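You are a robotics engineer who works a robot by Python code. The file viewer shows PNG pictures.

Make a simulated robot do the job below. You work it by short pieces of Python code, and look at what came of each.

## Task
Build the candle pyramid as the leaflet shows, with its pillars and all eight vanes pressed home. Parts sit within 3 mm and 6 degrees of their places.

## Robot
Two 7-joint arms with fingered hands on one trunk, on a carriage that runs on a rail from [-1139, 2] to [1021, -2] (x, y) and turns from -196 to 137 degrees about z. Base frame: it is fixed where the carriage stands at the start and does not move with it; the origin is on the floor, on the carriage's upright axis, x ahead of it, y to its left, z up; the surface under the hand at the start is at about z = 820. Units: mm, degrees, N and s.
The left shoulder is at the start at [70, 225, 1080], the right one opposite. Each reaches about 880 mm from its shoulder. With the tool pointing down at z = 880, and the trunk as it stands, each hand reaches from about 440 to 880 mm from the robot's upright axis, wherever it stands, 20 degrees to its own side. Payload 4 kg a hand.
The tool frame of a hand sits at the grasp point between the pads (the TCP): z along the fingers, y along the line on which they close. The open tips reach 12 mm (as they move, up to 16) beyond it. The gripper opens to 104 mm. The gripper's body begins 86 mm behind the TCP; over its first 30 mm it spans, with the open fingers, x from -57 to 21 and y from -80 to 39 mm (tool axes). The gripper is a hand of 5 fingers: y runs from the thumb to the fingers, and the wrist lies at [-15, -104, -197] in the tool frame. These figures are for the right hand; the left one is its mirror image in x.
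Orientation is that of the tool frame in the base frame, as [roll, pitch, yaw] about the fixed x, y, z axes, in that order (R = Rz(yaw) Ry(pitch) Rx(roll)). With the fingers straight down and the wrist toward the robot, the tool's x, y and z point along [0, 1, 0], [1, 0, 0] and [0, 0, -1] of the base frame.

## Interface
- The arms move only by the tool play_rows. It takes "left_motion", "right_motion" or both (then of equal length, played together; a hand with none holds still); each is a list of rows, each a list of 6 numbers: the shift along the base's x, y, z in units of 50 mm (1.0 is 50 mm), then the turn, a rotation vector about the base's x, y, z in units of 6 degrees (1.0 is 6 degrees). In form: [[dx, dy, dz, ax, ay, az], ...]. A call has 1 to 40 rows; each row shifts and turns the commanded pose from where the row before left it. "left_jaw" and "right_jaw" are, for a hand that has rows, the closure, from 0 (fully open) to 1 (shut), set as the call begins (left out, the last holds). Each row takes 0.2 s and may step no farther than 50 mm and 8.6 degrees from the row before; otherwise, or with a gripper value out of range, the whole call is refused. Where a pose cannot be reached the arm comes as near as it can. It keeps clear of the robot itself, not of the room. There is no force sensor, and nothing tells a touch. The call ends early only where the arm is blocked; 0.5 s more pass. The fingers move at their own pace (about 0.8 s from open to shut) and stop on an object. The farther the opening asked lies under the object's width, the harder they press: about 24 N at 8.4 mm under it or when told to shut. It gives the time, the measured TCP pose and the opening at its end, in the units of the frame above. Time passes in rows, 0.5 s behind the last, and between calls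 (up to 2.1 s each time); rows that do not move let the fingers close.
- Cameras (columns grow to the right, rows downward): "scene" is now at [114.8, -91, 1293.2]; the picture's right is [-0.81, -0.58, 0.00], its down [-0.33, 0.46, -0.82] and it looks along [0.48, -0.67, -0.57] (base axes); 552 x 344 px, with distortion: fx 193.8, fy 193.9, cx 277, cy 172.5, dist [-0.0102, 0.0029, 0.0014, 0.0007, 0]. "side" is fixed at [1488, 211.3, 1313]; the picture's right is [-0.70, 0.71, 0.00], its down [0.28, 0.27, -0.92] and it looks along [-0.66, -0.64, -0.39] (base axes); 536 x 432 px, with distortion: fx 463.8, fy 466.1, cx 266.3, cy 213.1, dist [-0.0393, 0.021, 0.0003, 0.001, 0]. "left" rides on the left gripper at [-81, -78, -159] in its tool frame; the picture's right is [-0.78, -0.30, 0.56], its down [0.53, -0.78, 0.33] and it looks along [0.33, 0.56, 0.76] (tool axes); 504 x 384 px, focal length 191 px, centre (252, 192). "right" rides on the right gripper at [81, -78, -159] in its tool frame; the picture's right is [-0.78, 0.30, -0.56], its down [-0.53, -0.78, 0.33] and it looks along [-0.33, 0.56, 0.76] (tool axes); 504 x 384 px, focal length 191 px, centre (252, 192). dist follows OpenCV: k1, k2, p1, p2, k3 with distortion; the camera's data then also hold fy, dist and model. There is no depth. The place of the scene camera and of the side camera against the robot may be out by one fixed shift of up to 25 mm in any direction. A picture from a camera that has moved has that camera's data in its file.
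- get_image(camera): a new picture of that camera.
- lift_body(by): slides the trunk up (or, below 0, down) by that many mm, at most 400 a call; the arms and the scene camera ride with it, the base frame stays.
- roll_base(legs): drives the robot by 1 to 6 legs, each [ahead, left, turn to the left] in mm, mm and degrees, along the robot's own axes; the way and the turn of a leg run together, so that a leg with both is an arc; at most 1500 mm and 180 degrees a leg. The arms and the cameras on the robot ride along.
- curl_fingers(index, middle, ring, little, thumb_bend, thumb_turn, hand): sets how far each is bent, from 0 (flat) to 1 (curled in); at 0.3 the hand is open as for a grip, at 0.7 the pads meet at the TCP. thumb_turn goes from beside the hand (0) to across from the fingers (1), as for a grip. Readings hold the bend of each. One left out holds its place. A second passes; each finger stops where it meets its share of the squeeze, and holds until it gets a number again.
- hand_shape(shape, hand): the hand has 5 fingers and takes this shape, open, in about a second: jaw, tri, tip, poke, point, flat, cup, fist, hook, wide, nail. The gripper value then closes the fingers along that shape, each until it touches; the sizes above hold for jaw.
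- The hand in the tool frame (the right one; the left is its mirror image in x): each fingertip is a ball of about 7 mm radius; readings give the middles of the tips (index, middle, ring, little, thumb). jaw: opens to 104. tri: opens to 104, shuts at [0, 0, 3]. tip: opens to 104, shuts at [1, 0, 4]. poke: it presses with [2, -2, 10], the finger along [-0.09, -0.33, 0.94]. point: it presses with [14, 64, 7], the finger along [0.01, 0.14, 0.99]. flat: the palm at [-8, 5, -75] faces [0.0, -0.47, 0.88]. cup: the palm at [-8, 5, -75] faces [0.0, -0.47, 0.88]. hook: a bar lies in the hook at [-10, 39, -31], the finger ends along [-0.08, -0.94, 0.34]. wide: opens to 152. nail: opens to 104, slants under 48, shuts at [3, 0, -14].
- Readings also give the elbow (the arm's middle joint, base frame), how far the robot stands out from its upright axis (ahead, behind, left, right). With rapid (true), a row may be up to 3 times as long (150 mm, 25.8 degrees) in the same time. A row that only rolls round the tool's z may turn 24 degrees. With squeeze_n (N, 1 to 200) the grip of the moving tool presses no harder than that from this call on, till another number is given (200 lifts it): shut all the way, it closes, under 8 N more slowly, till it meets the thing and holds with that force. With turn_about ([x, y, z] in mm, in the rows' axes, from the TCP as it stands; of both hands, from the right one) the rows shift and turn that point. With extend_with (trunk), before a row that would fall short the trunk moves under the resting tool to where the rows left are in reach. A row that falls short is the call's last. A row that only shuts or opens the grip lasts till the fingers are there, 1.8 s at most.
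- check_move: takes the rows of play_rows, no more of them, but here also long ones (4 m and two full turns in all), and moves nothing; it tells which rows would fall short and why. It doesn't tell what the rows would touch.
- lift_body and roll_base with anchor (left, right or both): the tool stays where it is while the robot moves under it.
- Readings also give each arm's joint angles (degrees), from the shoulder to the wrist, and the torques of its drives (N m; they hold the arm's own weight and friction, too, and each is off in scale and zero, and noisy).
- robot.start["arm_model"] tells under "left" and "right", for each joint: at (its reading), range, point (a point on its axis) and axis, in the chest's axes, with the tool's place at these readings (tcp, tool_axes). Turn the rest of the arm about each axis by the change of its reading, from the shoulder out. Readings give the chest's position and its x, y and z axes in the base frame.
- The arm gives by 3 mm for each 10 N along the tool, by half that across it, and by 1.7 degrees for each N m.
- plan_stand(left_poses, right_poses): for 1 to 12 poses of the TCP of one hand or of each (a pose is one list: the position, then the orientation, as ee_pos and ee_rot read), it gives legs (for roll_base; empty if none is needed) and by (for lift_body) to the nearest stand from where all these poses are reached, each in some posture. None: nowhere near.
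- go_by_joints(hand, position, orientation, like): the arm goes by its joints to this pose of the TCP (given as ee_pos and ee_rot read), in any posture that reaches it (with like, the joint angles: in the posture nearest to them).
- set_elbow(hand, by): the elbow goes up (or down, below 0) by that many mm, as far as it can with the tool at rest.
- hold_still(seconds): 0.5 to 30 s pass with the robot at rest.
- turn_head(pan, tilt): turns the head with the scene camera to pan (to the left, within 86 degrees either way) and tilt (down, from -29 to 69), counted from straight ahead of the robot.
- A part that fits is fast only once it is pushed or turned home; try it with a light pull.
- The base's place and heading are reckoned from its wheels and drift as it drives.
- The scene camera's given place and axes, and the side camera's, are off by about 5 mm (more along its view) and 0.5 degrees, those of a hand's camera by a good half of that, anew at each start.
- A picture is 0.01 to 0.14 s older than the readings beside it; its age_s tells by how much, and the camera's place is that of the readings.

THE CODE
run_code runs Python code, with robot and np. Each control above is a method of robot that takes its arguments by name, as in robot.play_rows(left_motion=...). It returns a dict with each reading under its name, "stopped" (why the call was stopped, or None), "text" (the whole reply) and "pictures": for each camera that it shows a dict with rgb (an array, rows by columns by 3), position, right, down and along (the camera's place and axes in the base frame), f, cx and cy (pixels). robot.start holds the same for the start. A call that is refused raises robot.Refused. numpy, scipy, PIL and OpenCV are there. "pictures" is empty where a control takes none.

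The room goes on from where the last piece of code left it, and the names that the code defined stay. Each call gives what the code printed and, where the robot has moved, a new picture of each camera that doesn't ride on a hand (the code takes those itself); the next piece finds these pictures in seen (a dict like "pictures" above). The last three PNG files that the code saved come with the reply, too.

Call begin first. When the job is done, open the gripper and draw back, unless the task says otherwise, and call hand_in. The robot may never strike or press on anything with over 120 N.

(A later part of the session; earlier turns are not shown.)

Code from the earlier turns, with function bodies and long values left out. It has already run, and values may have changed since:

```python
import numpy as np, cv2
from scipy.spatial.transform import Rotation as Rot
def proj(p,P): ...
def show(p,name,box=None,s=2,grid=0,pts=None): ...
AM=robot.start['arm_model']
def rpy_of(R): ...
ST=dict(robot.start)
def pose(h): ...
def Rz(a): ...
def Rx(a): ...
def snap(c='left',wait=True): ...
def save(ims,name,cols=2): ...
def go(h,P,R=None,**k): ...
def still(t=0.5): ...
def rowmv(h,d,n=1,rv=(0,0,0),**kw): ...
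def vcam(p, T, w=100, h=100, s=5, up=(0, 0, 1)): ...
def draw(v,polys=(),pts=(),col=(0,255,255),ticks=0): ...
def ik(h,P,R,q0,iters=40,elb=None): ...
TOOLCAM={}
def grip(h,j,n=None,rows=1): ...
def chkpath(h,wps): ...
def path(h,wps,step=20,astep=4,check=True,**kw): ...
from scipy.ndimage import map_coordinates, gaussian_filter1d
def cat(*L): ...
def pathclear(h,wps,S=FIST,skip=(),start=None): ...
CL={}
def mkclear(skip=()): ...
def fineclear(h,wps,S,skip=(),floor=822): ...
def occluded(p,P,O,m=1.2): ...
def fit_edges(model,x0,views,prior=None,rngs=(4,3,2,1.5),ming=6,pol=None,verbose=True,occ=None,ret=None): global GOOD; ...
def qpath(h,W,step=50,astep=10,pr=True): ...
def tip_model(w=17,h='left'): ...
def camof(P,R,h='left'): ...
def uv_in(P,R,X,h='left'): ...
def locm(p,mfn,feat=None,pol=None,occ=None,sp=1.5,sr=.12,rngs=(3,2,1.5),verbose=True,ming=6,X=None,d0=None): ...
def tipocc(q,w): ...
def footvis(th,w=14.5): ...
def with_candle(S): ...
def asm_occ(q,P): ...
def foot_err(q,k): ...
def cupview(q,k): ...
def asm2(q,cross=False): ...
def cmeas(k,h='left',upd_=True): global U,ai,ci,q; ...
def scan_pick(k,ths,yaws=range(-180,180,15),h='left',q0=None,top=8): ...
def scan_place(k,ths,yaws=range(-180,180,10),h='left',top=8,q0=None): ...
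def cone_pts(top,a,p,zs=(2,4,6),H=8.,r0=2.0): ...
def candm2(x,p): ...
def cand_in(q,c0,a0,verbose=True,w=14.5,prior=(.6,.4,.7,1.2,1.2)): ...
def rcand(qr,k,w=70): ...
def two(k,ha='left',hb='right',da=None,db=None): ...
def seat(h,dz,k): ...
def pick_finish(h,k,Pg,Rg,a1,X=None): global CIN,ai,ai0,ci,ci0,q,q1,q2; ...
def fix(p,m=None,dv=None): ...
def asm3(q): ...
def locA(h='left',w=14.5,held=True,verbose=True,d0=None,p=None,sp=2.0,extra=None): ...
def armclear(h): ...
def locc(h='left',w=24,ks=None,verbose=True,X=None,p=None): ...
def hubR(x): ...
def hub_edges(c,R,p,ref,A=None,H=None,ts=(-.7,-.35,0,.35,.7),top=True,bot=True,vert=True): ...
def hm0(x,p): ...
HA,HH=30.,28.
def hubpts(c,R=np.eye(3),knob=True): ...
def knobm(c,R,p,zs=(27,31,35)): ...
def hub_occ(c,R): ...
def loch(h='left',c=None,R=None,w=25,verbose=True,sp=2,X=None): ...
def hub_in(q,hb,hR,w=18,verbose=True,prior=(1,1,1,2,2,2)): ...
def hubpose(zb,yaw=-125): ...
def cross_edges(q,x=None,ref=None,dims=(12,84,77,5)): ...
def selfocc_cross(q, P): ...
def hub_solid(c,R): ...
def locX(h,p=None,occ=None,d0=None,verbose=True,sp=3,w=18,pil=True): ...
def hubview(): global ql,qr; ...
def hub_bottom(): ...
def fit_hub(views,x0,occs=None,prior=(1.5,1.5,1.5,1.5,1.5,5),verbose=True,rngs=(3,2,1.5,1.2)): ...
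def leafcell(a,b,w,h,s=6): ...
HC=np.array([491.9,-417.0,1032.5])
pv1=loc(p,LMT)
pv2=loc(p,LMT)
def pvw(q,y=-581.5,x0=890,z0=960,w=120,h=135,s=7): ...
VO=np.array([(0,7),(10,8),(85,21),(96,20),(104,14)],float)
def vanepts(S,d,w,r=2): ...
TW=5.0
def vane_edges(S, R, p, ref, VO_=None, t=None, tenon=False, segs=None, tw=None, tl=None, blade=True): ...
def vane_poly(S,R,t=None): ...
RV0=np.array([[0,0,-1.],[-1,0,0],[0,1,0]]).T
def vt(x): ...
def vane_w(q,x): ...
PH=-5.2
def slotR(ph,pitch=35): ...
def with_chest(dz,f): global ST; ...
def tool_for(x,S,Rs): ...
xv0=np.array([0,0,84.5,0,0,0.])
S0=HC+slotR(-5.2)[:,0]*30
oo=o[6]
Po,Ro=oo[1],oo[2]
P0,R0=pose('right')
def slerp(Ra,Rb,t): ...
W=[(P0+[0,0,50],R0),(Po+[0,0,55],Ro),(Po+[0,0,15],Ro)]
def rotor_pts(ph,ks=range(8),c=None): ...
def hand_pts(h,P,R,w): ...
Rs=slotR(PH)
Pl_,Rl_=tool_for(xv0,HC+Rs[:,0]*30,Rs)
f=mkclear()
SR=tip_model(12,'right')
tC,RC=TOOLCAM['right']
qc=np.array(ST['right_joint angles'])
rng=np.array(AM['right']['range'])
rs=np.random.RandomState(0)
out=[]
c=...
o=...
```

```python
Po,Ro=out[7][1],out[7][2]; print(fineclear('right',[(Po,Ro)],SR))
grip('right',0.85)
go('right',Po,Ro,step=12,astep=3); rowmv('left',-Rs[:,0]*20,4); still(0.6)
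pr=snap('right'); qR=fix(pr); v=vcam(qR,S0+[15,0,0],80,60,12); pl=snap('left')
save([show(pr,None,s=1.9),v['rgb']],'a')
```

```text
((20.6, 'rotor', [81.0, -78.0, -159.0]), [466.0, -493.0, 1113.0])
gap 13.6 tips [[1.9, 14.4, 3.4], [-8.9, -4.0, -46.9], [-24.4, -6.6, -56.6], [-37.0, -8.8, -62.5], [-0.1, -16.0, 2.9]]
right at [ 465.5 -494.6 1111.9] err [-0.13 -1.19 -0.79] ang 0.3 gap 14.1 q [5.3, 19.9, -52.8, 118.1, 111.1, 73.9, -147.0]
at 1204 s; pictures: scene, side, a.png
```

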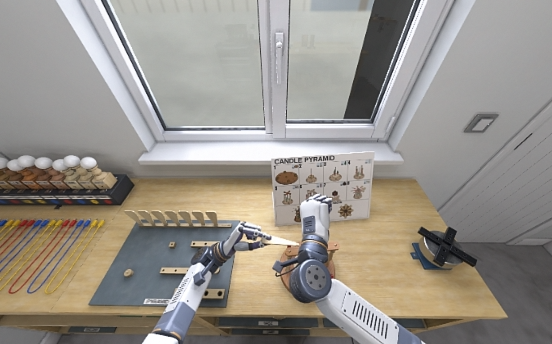

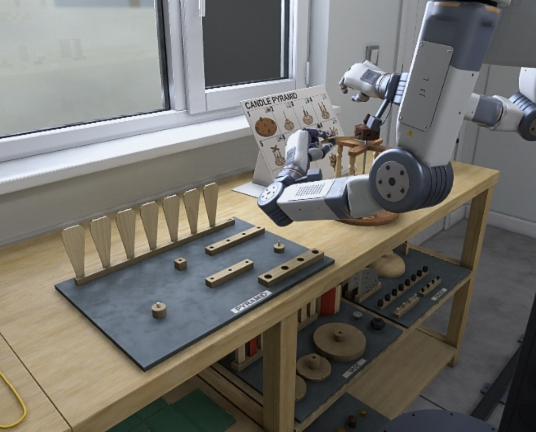

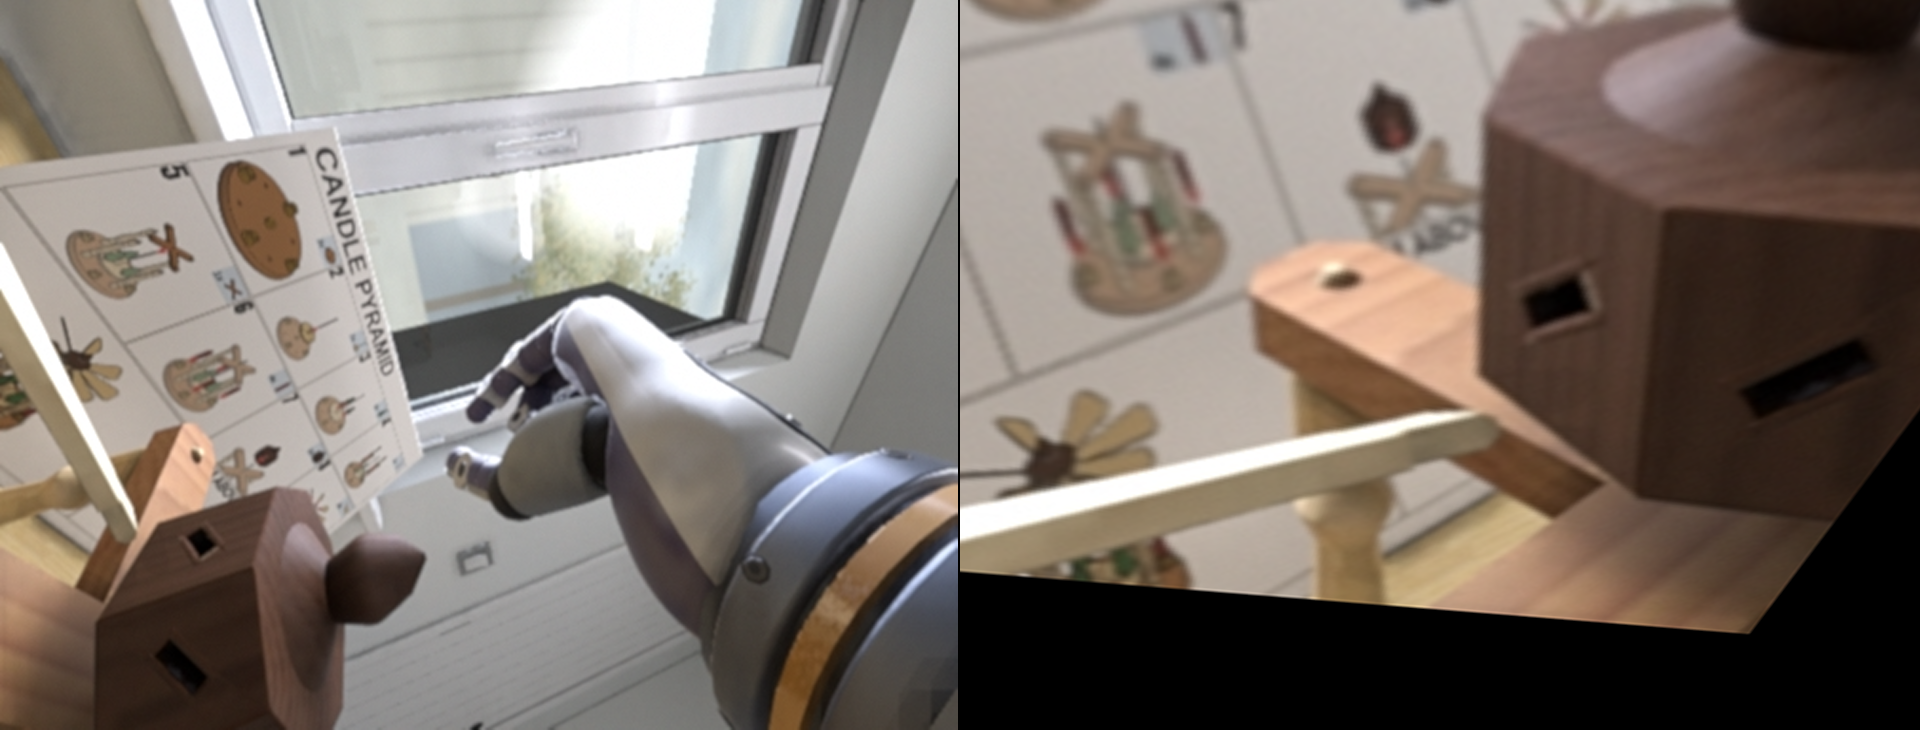

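```python
SLW,SLT,SLP=5.4,1.7,35.0
def hub_corner_edges(c,R,p,ref,ts=(-.7,-.35,0,.35,.7)):
    hw=HA*np.tan(np.pi/8); n=R[:,2]; C=p['position']; c0,R0=ref; L=[]
    vis=[(C-c0)@(R0@Rz(45*k)@[1,0,0])>HA for k in range(8)]
    for k in range(8):
        if vis[k] and vis[(k+1)%8]:
            e=R@Rz(45*k)@[1,0,0]; f=np.cross(n,e); v=HA*e+f*hw; Q=np.array([c+v+n*HH/2*t for t in ts]); L.append((Q,Q+np.cross(n,v)/HA,Q+n))
    return cat(*L)
def slot_edges(c,R,k,w=None,t=None,pit=None,dep=0.9,dz=0):
    w=SLW if w is None else w; t=SLT if t is None else t; pit=SLP if pit is None else pit
    Rs=R@Rz(45*k)@Rx(pit); O=c+Rs[:,0]*(HA-dep)+R[:,2]*dz; L=[]
    for sg in(1,-1):
        Q=np.array([O+Rs[:,1]*w*a+Rs[:,2]*t*sg for a in(-.6,-.3,0,.3,.6)]); L.append((Q,Q+Rs[:,2]*sg,Q+Rs[:,1]))
        Q=np.array([O+Rs[:,1]*w*sg+Rs[:,2]*t*a for a in(-.3,.3)]); L.append((Q,Q+Rs[:,1]*sg,Q+Rs[:,2]))
    return cat(*L)
def slot_poly(c,R,k,w=None,t=None,dep=0.9):
    w=SLW if w is None else w; t=SLT if t is None else t
    Rs=R@Rz(45*k)@Rx(SLP); O=c+Rs[:,0]*(HA-dep); return np.array([O+Rs[:,1]*w*a+Rs[:,2]*t*b for a,b in((1,1),(1,-1),(-1,-1),(-1,1),(1,1))])
def hub_poly(c,R):
    r=HA/np.cos(np.pi/8); U=np.array([R@Rz(22.5+45*k)@[r,0,0] for k in range(9)]); n=R[:,2]*HH/2
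    return [c+U+n,c+U-n]+[np.array([c+u+n,c+u-n]) for u in U[:8]]
xh=np.r_[HC,0,0,PH]; v=vcam(qR,HC+[20,10,0],75,60,13)
save([draw(v,hub_poly(HC,Rz(PH))+[slot_poly(HC,Rz(PH),k) for k in(0,1)],ticks=50)],'a',cols=1); vv=v
```

```text
at 1204 s; pictures: a.png
```

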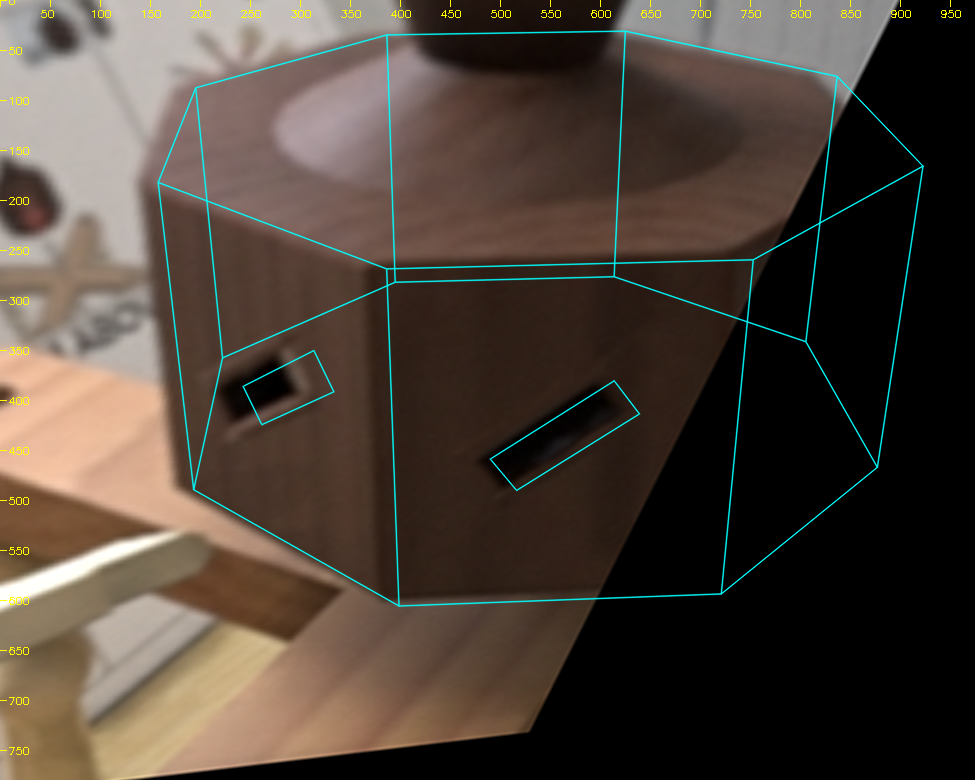

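```python
def boost(q,k=2.5):
    r=dict(q); r.pop('_f',None); r['_f']=np.clip(q['rgb'].astype(np.float32)*k,0,400); return r
ref=(HC,Rz(PH))
def mh(x,p): 
    c,R=x[:3],hubR(x); return cat(hub_edges(c,R,p,ref),hub_corner_edges(c,R,p,ref))
x0=np.r_[HC+[1,-.8,.3],0,0,PH]
xh=fit_edges(mh,x0,[boost(qR)],prior=[3,3,3,1,1,3],rngs=(5,3,2,1.5),occ=hub_occ(HC,Rz(PH)),ming=4)
def ms(y,p): return cat(*[slot_edges(xh[:3],hubR(xh),k,*y) for k in(0,1)])
ys=fit_edges(ms,[5.0,1.6,35,0.9,0],[boost(qR)],prior=[1,1,3,1,1],rngs=(2.5,2,1.5),pol=(1,1,1),ming=4)
SLW,SLT,SLP=ys[:3]
v=vcam(qR,HC+[20,10,0],75,60,13); v['rgb']=np.clip(v['rgb']*1.8,0,255).astype(np.uint8)
v2=vcam(qR,S0+[8,0,-4],34,27,29)
save([draw(v,hub_poly(xh[:3],hubR(xh))+[slot_poly(xh[:3],hubR(xh),k,dep=ys[3]) for k in(0,1)],ticks=50),v2['rgb']],'a')
```

```text
fit [ 492.26 -418.91 1032.44    0.47    0.1    -4.85] sd [0.1  0.12 0.07 0.09 0.1  0.15] ['44/75 med 0.17']
fit [ 5.01  1.36 37.46 -0.27  0.19] sd [0.07 0.03 0.76 0.07 0.05] ['28/28 med 0.49']
at 1204 s; pictures: a.png
```

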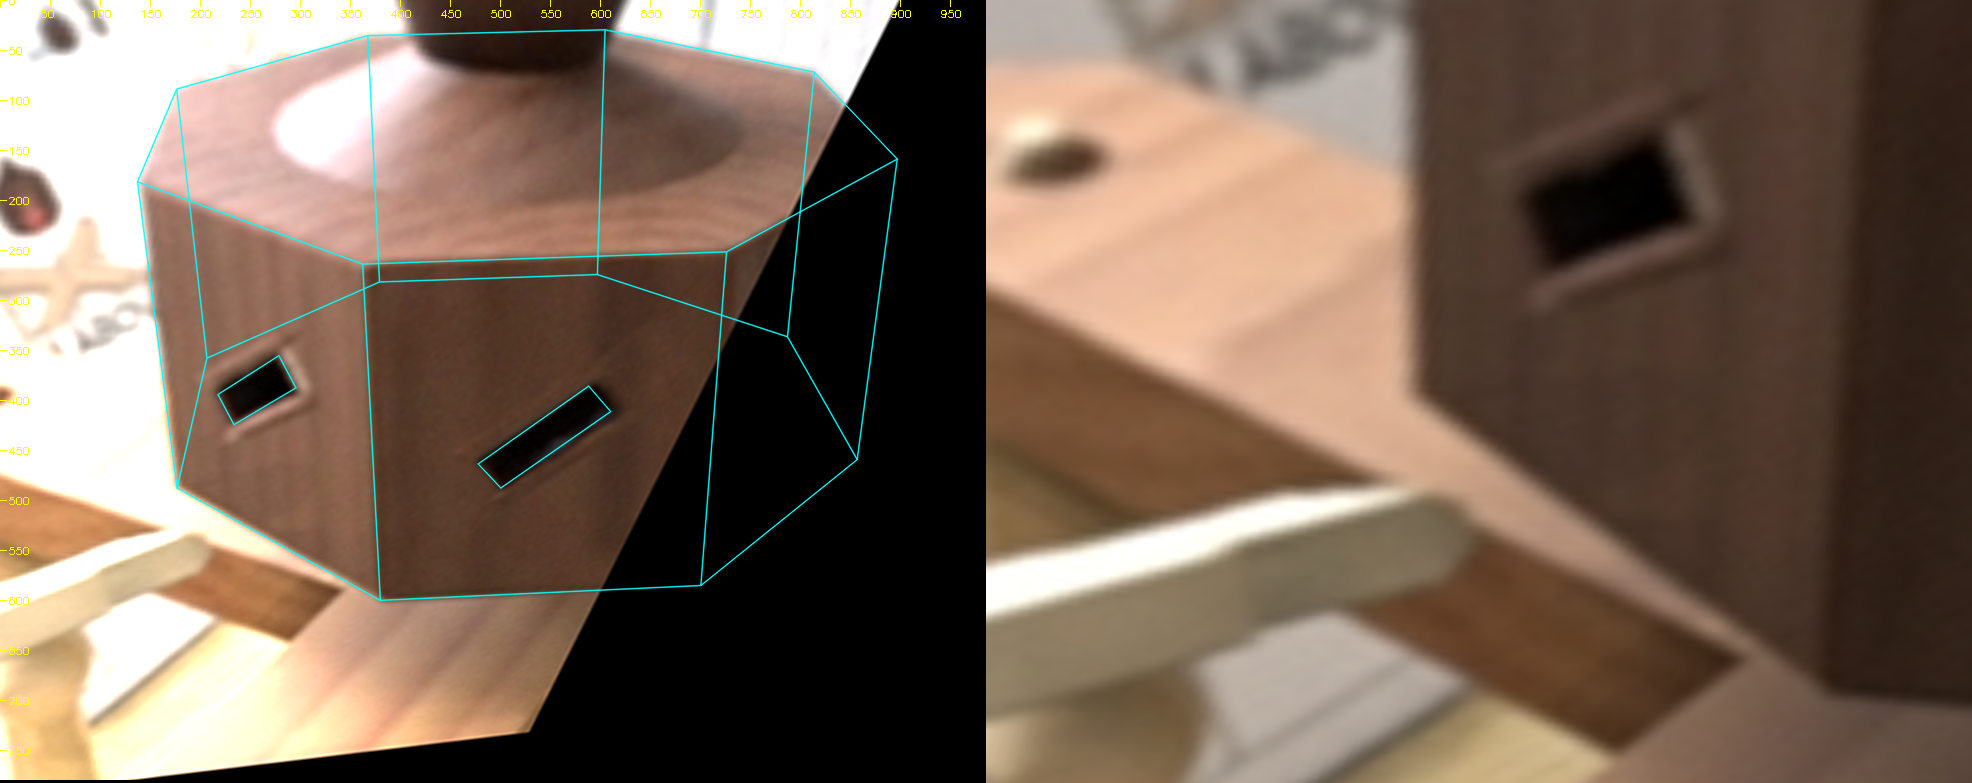

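```python
SLW,SLT,SLP=5.2,1.55,35.0; VT=3.0; TLN=9.0
def locR(pr,ph,d0=None,occ=None,verbose=True,rngs=(5,3,2,1.5)):
    # right camera against the hub: returns camera moved so that the hub centre is at HC, and the hub's turn/tilt
    q=fix(pr,dv=d0); ref=(HC,Rz(ph)); O=hub_occ(HC,Rz(ph)); O=O if occ is None else np.r_[O,occ]
    def mh(x,p):
        c,R=x[:3],hubR(x); return cat(hub_edges(c,R,p,ref),hub_corner_edges(c,R,p,ref))
    x=fit_edges(mh,np.r_[HC,0,0,ph],[boost(q)],prior=[3,3,3,1,1,3],rngs=rngs,occ=O,ming=4,verbose=verbose)
    d=q['dv'].copy(); d[:3]+=HC-x[:3]; return fix(pr,dv=d),x[3:]
qR,hx=locR(pr,PH,d0=np.r_[HC-xh[:3],0,0,0]); print(qR['dv'])
def vocc(S,Rv): return np.array(vanepts(S,Rv[:,0],Rv[:,1],2.5)+[np.r_[S-Rv[:,0]*s+Rv[:,1]*t,2.5] for s in(3,7) for t in(-3.5,0,3.5)])
q=fix(pl); VOc=vocc(*vane_w(q,xv0+[0,-4,0,2.5,0,0]))
Rh_=Rot.from_euler('xyz',hx,degrees=True).as_matrix()
def locL(pl,Rh_,occ,d0=None,verbose=True):
    O=np.r_[tipocc(fix(pl,dv=d0),7.5),occ,hub_occ(HC,Rh_)]; ref=(HC,Rh_)
    def m(q):
        P,Po,Pt=cross_edges(q); k=~selfocc_cross(q,P); h=hub_edges(HC,Rh_,q,ref)
        return cat((P[k],Po[k],Pt[k]),asm3(q),h,h)
    return locm(pl,m,None,None,O,sp=2.5,sr=.15,rngs=(3,2,1.5,1.2) if d0 is None else (2,1.5,1.2),verbose=verbose,ming=6,d0=d0)
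qL=locL(pl,Rh_,VOc)
S,Rv=vane_w(qL,xv0); print((S-HC)@slotR(hx[2]))
v1=vcam(qL,S0+[10,0,0],100,70,10); v2=vcam(qR,S0+[25,0,-2],70,49,14)
pol_=hub_poly(HC,Rh_)+[slot_poly(HC,Rh_,k,dep=0) for k in(0,1)]+vane_poly(S,Rv)
save([v1['rgb'],v2['rgb'],draw(v1,pol_,ticks=50),draw(v2,pol_,ticks=50)],'a')
```

```text
fit [ 491.89 -417.02 1032.48    0.47    0.08   -4.84] sd [0.1  0.12 0.07 0.09 0.09 0.15] ['45/75 med 0.17']
[-0.35  1.93  0.08  0.    0.    0.  ]
locm left [-3.1   1.8  -0.95  0.   -0.01  0.26] sd [0.33 0.37 0.35] n 254 0 med 0.18
[51.38  3.38 -0.04]
at 1204 s; pictures: a.png
```

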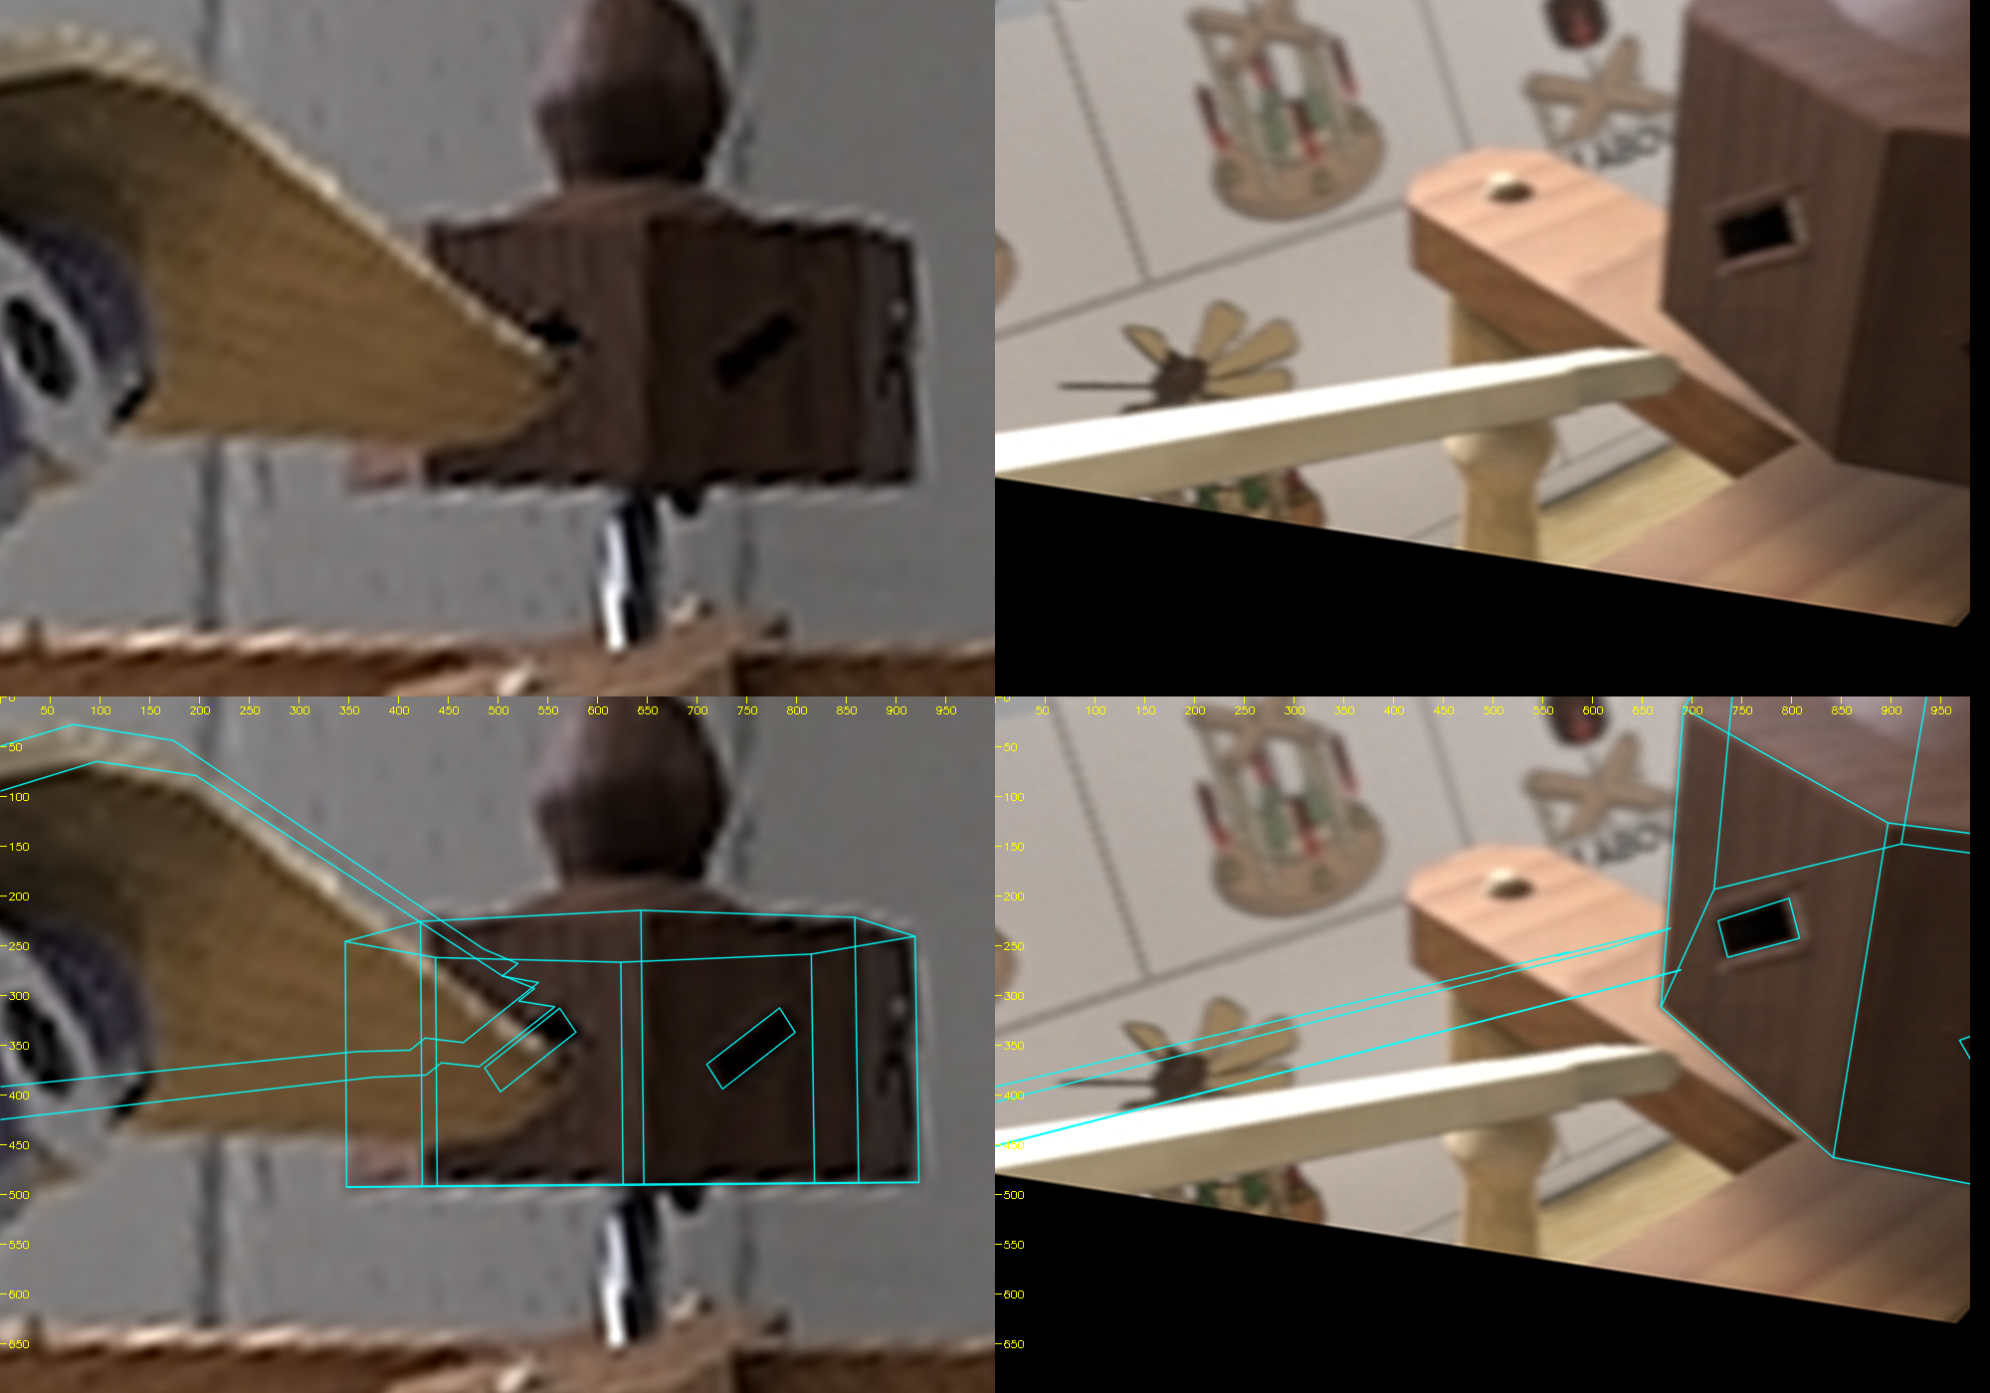

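```python
SP=81.0
def vt(x):
    Rv=Rot.from_rotvec(np.radians(x[3:6])).as_matrix()@RV0; return np.array(x[:3])-Rv[:,0]*SP,Rv
xv0=np.array([0,0,3.5,0,0,0.])
def gmag(q):
    if '_g' not in q:
        im=cv2.GaussianBlur(q['rgb'].astype(np.float32),(0,0),0.8); q['_g']=(cv2.Sobel(im,cv2.CV_32F,1,0,ksize=3)/8,cv2.Sobel(im,cv2.CV_32F,0,1,ksize=3)/8)
    return q['_g']
def esc(q,E,keep=None,clip=15):
    P,Po,Pt=E; uv=proj(q,P); tn=proj(q,Pt)-uv; n=np.c_[-tn[:,1],tn[:,0]]; n/=np.linalg.norm(n,axis=1)[:,None]+1e-9
    gx,gy=gmag(q); ok_=(uv[:,0]>2)&(uv[:,0]<501)&(uv[:,1]>2)&(uv[:,1]<381)
    if keep is not None: ok_&=keep
    u=np.clip(uv,0,[502,382]); G=np.stack([map_coordinates(gx[...,c],[u[:,1],u[:,0]],order=1)*n[:,0]+map_coordinates(gy[...,c],[u[:,1],u[:,0]],order=1)*n[:,1] for c in range(3)],1)
    return (np.minimum(np.linalg.norm(G,axis=1),clip)*ok_).sum()
def fit_vane(qL,qR,x0,search=None,prior=(1.5,1.5,1.5,3,3,5),verbose=True,rngs=(2,1.5,1.2)):
    views=[qL]+([qR] if qR is not None else []); O=tipocc(qL,7.5); x0=np.array(x0,float)
    if search is not None:
        best=[]; ref=vane_w(qL,x0); keep=[~occluded(q,vane_edges(*ref,q,ref)[0],O) for q in views]
        for a in search[0]:
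            for b in search[1]:
                for c in search[2]:
                    x=x0+[0,0,0,a,b,c]; SR_=vane_w(qL,x)
                    best.append((sum(esc(q,vane_edges(*SR_,q,ref),k) for q,k in zip(views,keep)),a,b,c))
        best.sort(reverse=True); 
        if verbose: print(np.round(best[:3],1).tolist())
        x0=x0+np.r_[0,0,0,best[0][1:]]
    ref=vane_w(qL,x0)
    return fit_edges(lambda x,p: vane_edges(*vane_w(qL,x),p,ref,tenon=False),x0,views,prior=prior,rngs=rngs,occ=O,verbose=verbose)
import time; t=time.time()
xv=fit_vane(qL,qR,xv0,search=(np.arange(2,8,.5),np.arange(-3,3.1,.75),np.arange(-6,13,3))); print(time.time()-t)
def rel(S,Rv,Rs):
    return ((S-Rv[:,0]*TLN-HC)@Rs-[30,0,0]).round(2), np.degrees(Rot.from_matrix(Rs.T@Rv).as_rotvec()).round(1)
def vview(qL,qR,x,Rh_,name='a',T=None):
    S,Rv=vane_w(qL,x); S0=HC+Rh_[:,0]*30
    v1=vcam(qL,S0+Rh_[:,0]*40,110,70,9); v2=vcam(qR,S0+Rh_[:,0]*18,60,38,16.5)
    pol_=hub_poly(HC,Rh_)[:2]+[slot_poly(HC,Rh_,k,dep=0) for k in(0,1)]+vane_poly(S,Rv)
    save([v1['rgb'],v2['rgb'],draw(v1,pol_),draw(v2,pol_)],name)
print(rel(*vane_w(qL,xv),Rh_@Rx(35))); vview(qL,qR,xv,Rh_)
```

```text
[[634.6, 4.0, 2.2, 9.0], [616.9, 4.5, 2.2, 9.0], [613.6, 4.0, 1.5, 9.0]]
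fit [ 3.12  0.84  7.05  5.5  -0.83  5.31] sd [0.16 0.09 0.4  0.09 0.2  0.13] ['32/46 med 0.26', '15/46 med 0.12']
4.910698175430298
(array([ 9.3 ,  1.21, -7.91]), array([-5.5, -5.9, -1. ]))
at 1204 s; pictures: a.png
```

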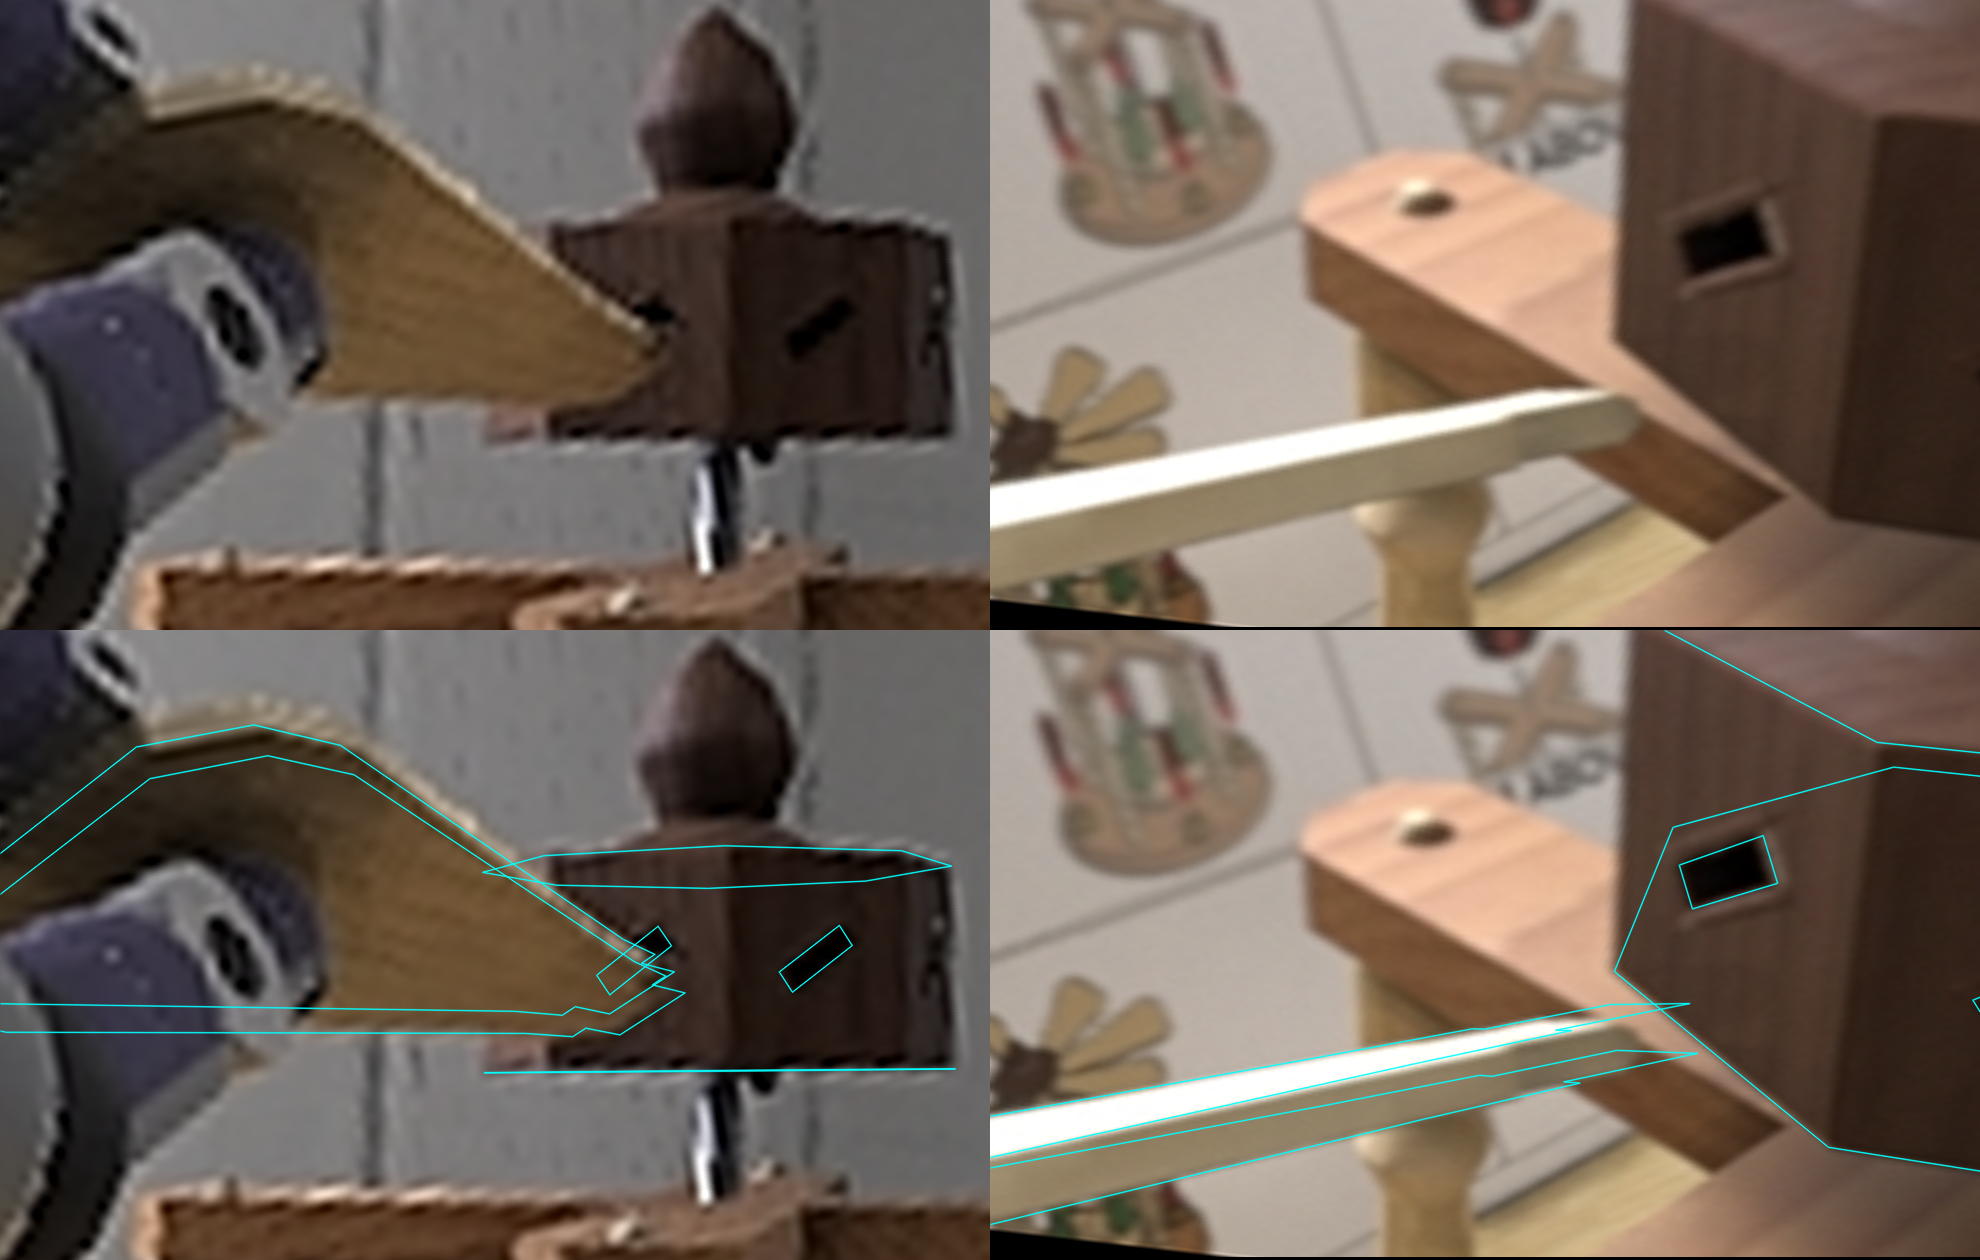

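```python
RVr=np.array([[0,0,1.],[1,0,0],[0,1,0]]).T
def mo(x,p):
    O=np.array([(0,x[0]),(x[1],x[2]),(x[3],x[4]),(x[5],x[6]),(x[7],x[8])]); L=[]; i=0 if p is pv1 else 1
    for k in(0,1):
        S=np.array([x[9+i]+x[13]*k,-583.0,x[11+i]]); ref=(np.array([808.2+53.3*k,-583,843.7]),RVr)
        P,Po,Pt=vane_edges(S,RVr,p,ref,VO_=O); L.append((P,Po,Pt))
    return cat(*L)
xo=fit_edges(mo,[7,10,8,85,21,96,20,104,14,809,808.2,843.7,843.2,53.3],[pv1,pv2],prior=[1,.5,1,2,1,2,1,1,1,1,1,.5,.3,1],rngs=(2,1.5,1.2))
print(xo.round(2))
O=np.array([(0,xo[0]),(xo[1],xo[2]),(xo[3],xo[4]),(xo[5],xo[6]),(xo[7],xo[8])]); VOold=VO; VO=O
v=vcam(pv2,[808,-583,895],60,120,12); v0=vcam(pv2,[808,-583,853],40,40,24)
pp=vane_poly(np.array([xo[10],-583,xo[12]]),RVr)[:1]
save([draw(v,pp),draw(v0,pp)],'a')
```

```text
fit [  7.59  10.11   8.01  84.61  21.27  96.25  19.69 104.    12.95 809.11 808.38 844.03 843.13  53.65] sd [0.17 0.49 0.1  0.56 0.09 0.44 0.19 0.25 0.24 0.03 0.04 0.26 0.25 0.04] ['73/92 med 0.16', '90/92 med 0.14']
[  7.59  10.11   8.01  84.61  21.27  96.25  19.69 104.    12.95 809.11 808.38 844.03 843.13  53.65]
at 1204 s; pictures: a.png
```

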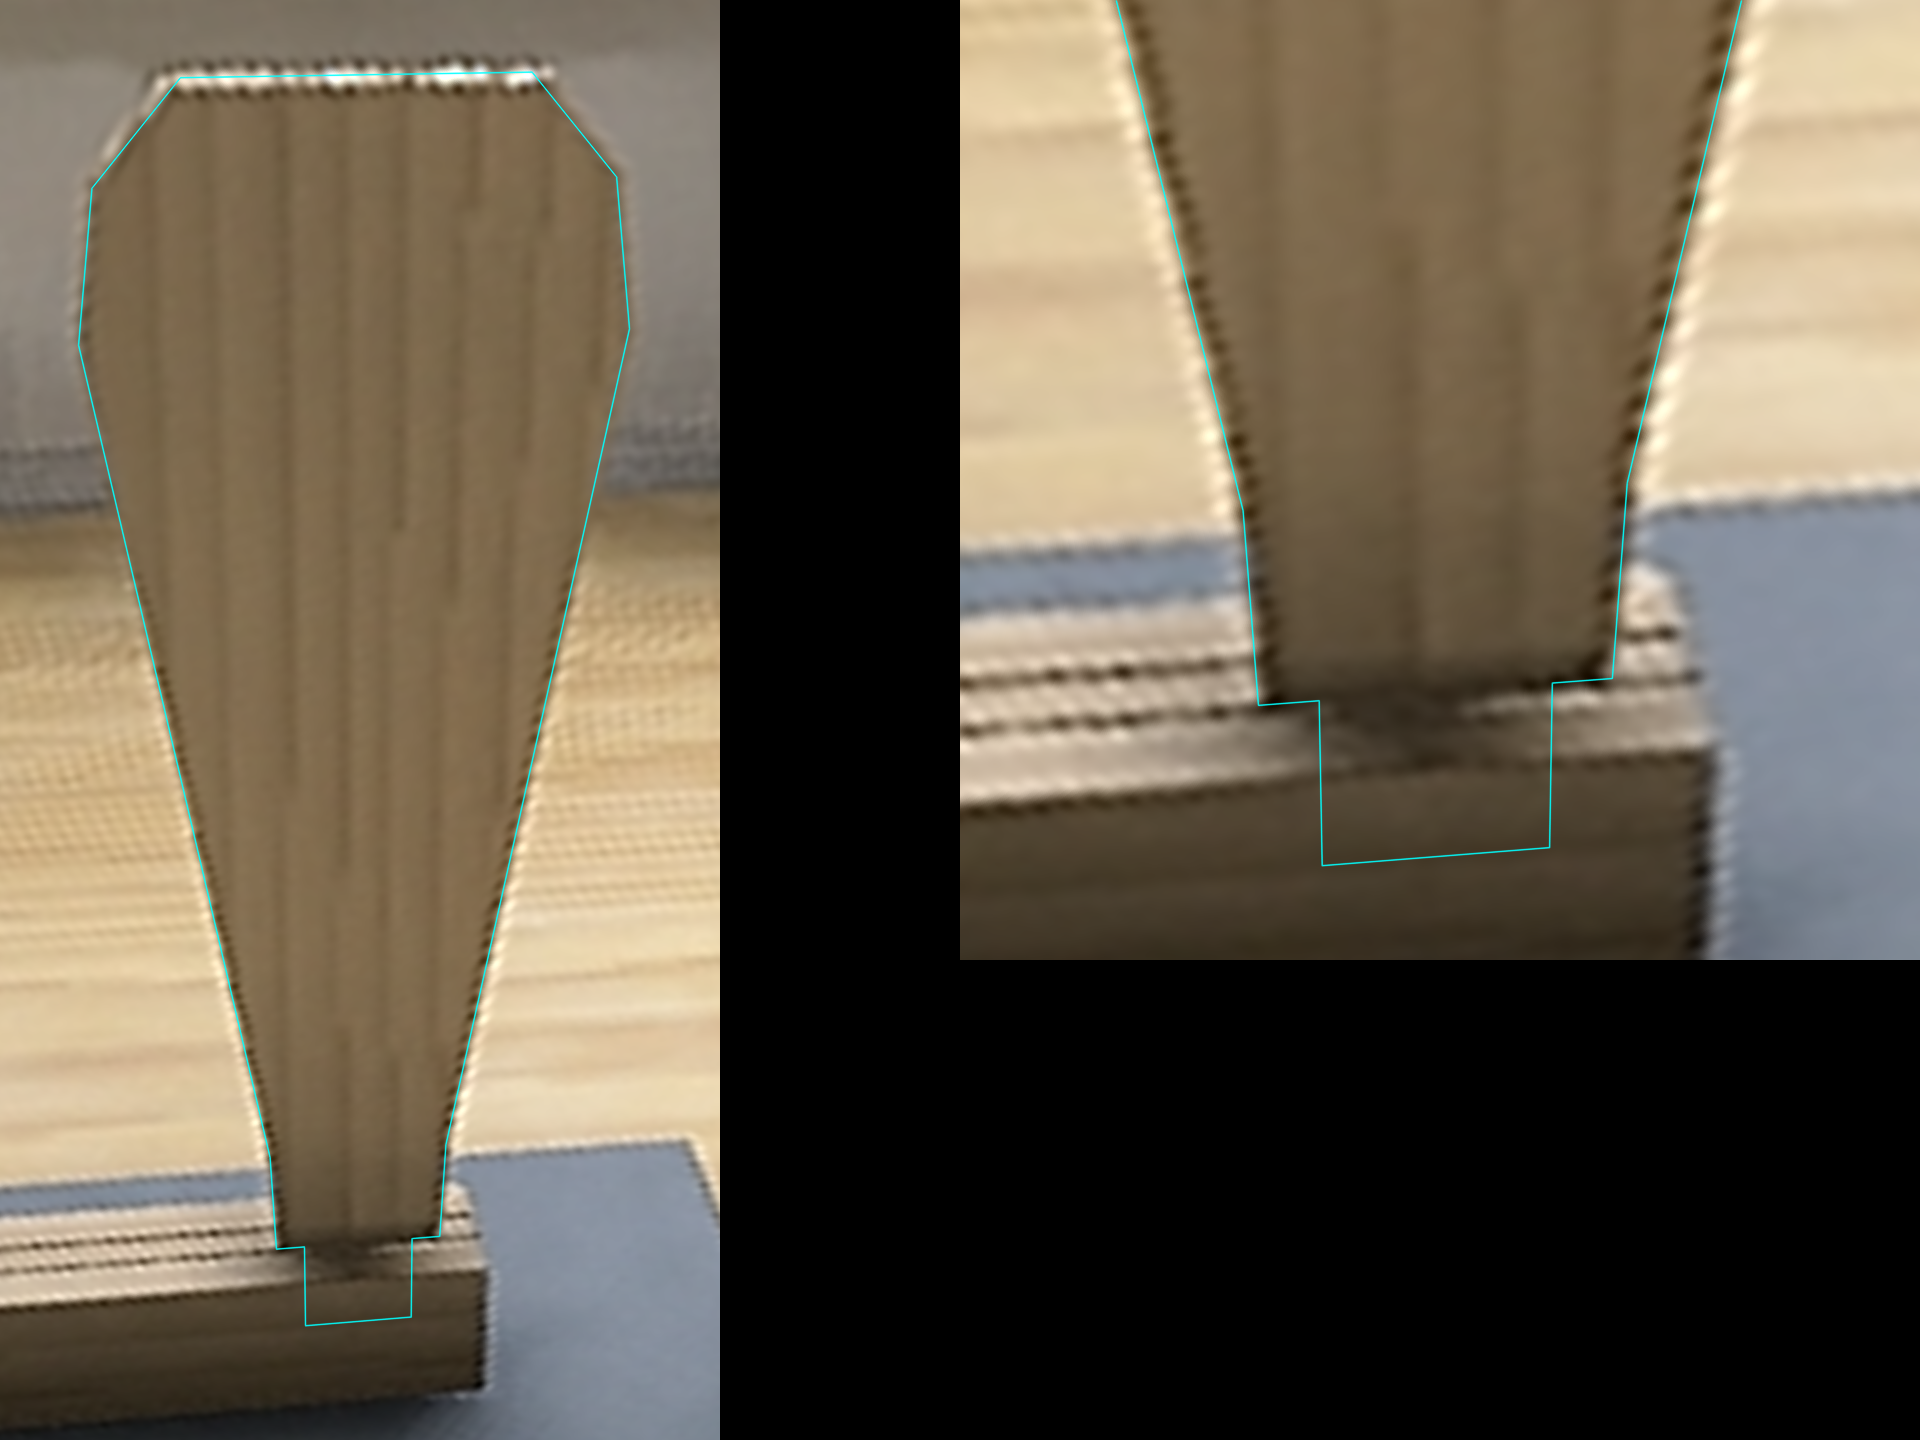

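```python
VO=np.array([(0,7.3),(10,7.9),(84.6,21.1),(96.2,19.7),(104,13.3)]); VX=[808.3+53.45*k for k in range(8)]
def _seg(S,R,a,b,ts,on):
    a=np.array(a,float);b=np.array(b,float); u=(b-a)/np.linalg.norm(b-a); P=np.array([a+(b-a)*k for k in ts]); return (S+P@R.T,S+(P+on)@R.T,S+(P+u)@R.T)
def vane_e2(S,R,p,ref,tenon=True,smin=0):
    L=[]; h=VT/2; c=(p['position']-ref[0])@ref[1]
    if p['cam']=='left':
        for sg in(1,-1):
            for i,ts in((1,np.linspace(.03,.95,14)),(2,(.3,.7)),(3,(.3,.7))):
                L.append(_seg(S,R,(VO[i,0],sg*VO[i,1],-h),(VO[i+1,0],sg*VO[i+1,1],-h),ts,[0,sg,0]))
        L.append(_seg(S,R,(104,-13,-h),(104,13,-h),np.linspace(.15,.9,6),[1,0,0]))
    else:
        for z in(1,-1):
            L.append(_seg(S,R,(10,VO[1,1],z*h),(84.6,VO[2,1],z*h),np.linspace(.02,.6,12),[0,0,z]))
            L.append(_seg(S,R,(0,VO[0,1],z*h),(10,VO[1,1],z*h),(.3,.7),[0,0,z]))
            if tenon: L.append(_seg(S,R,(-TLN,TW,z*h),(0,TW,z*h),(.35,.5),[0,0,z]))
        if tenon: L.append(_seg(S,R,(-TLN,TW-1,-h),(-TLN,TW-1,h),(.4,.45,.5,.55,.6),[-1,0,0]))
    return cat(*L)
def fit_vane(qL,qR,x0,search=None,prior=(1.,1.,1.,3,3,5),verbose=True,rngs=(2,1.5,1.2),tenon=True,xp=None):
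    views=[qL]+([qR] if qR is not None else []); O=tipocc(qL,7.5); x0=np.array(x0,float)
    if search is not None:
        best=[]; ref=vane_w(qL,x0); keep=[~occluded(q,vane_e2(*ref,q,ref,tenon)[0],O) for q in views]
        for a in search[0]:
            for b in search[1]:
                for c in search[2]:
                    x=x0+[0,0,0,a,b,c]; SR_=vane_w(qL,x)
                    best.append((sum(esc(q,vane_e2(*SR_,q,ref,tenon),k) for q,k in zip(views,keep)),a,b,c))
        best.sort(reverse=True)
        if verbose: print(np.round(best[:3],1).tolist())
        x0=x0+np.r_[0,0,0,best[0][1:]]
    ref=vane_w(qL,x0)
    return fit_edges(lambda x,p: vane_e2(*vane_w(qL,x),p,ref,tenon),x0,views,prior=prior,rngs=rngs,occ=O,verbose=verbose)
xv=fit_vane(qL,qR,xv0,search=(np.arange(3,7,.4),np.arange(-3,3.1,.75),np.arange(-3,13,3)),tenon=False)
print(rel(*vane_w(qL,xv),Rh_@Rx(35))); vview(qL,qR,xv,Rh_)
```

```text
[[603.6, 5.0, 0.8, 3.0], [600.3, 5.4, 0.8, 0.0], [600.3, 5.4, 1.5, 0.0]]
fit [ 1.18  0.53  3.13  5.46 -0.36  2.54] sd [0.15 0.22 0.48 0.15 0.25 0.65] ['28/42 med 0.22', '16/28 med 0.17']
(array([13.22,  2.61, -8.1 ]), array([-2.7, -5.8, -0.5]))
at 1204 s; pictures: a.png
```

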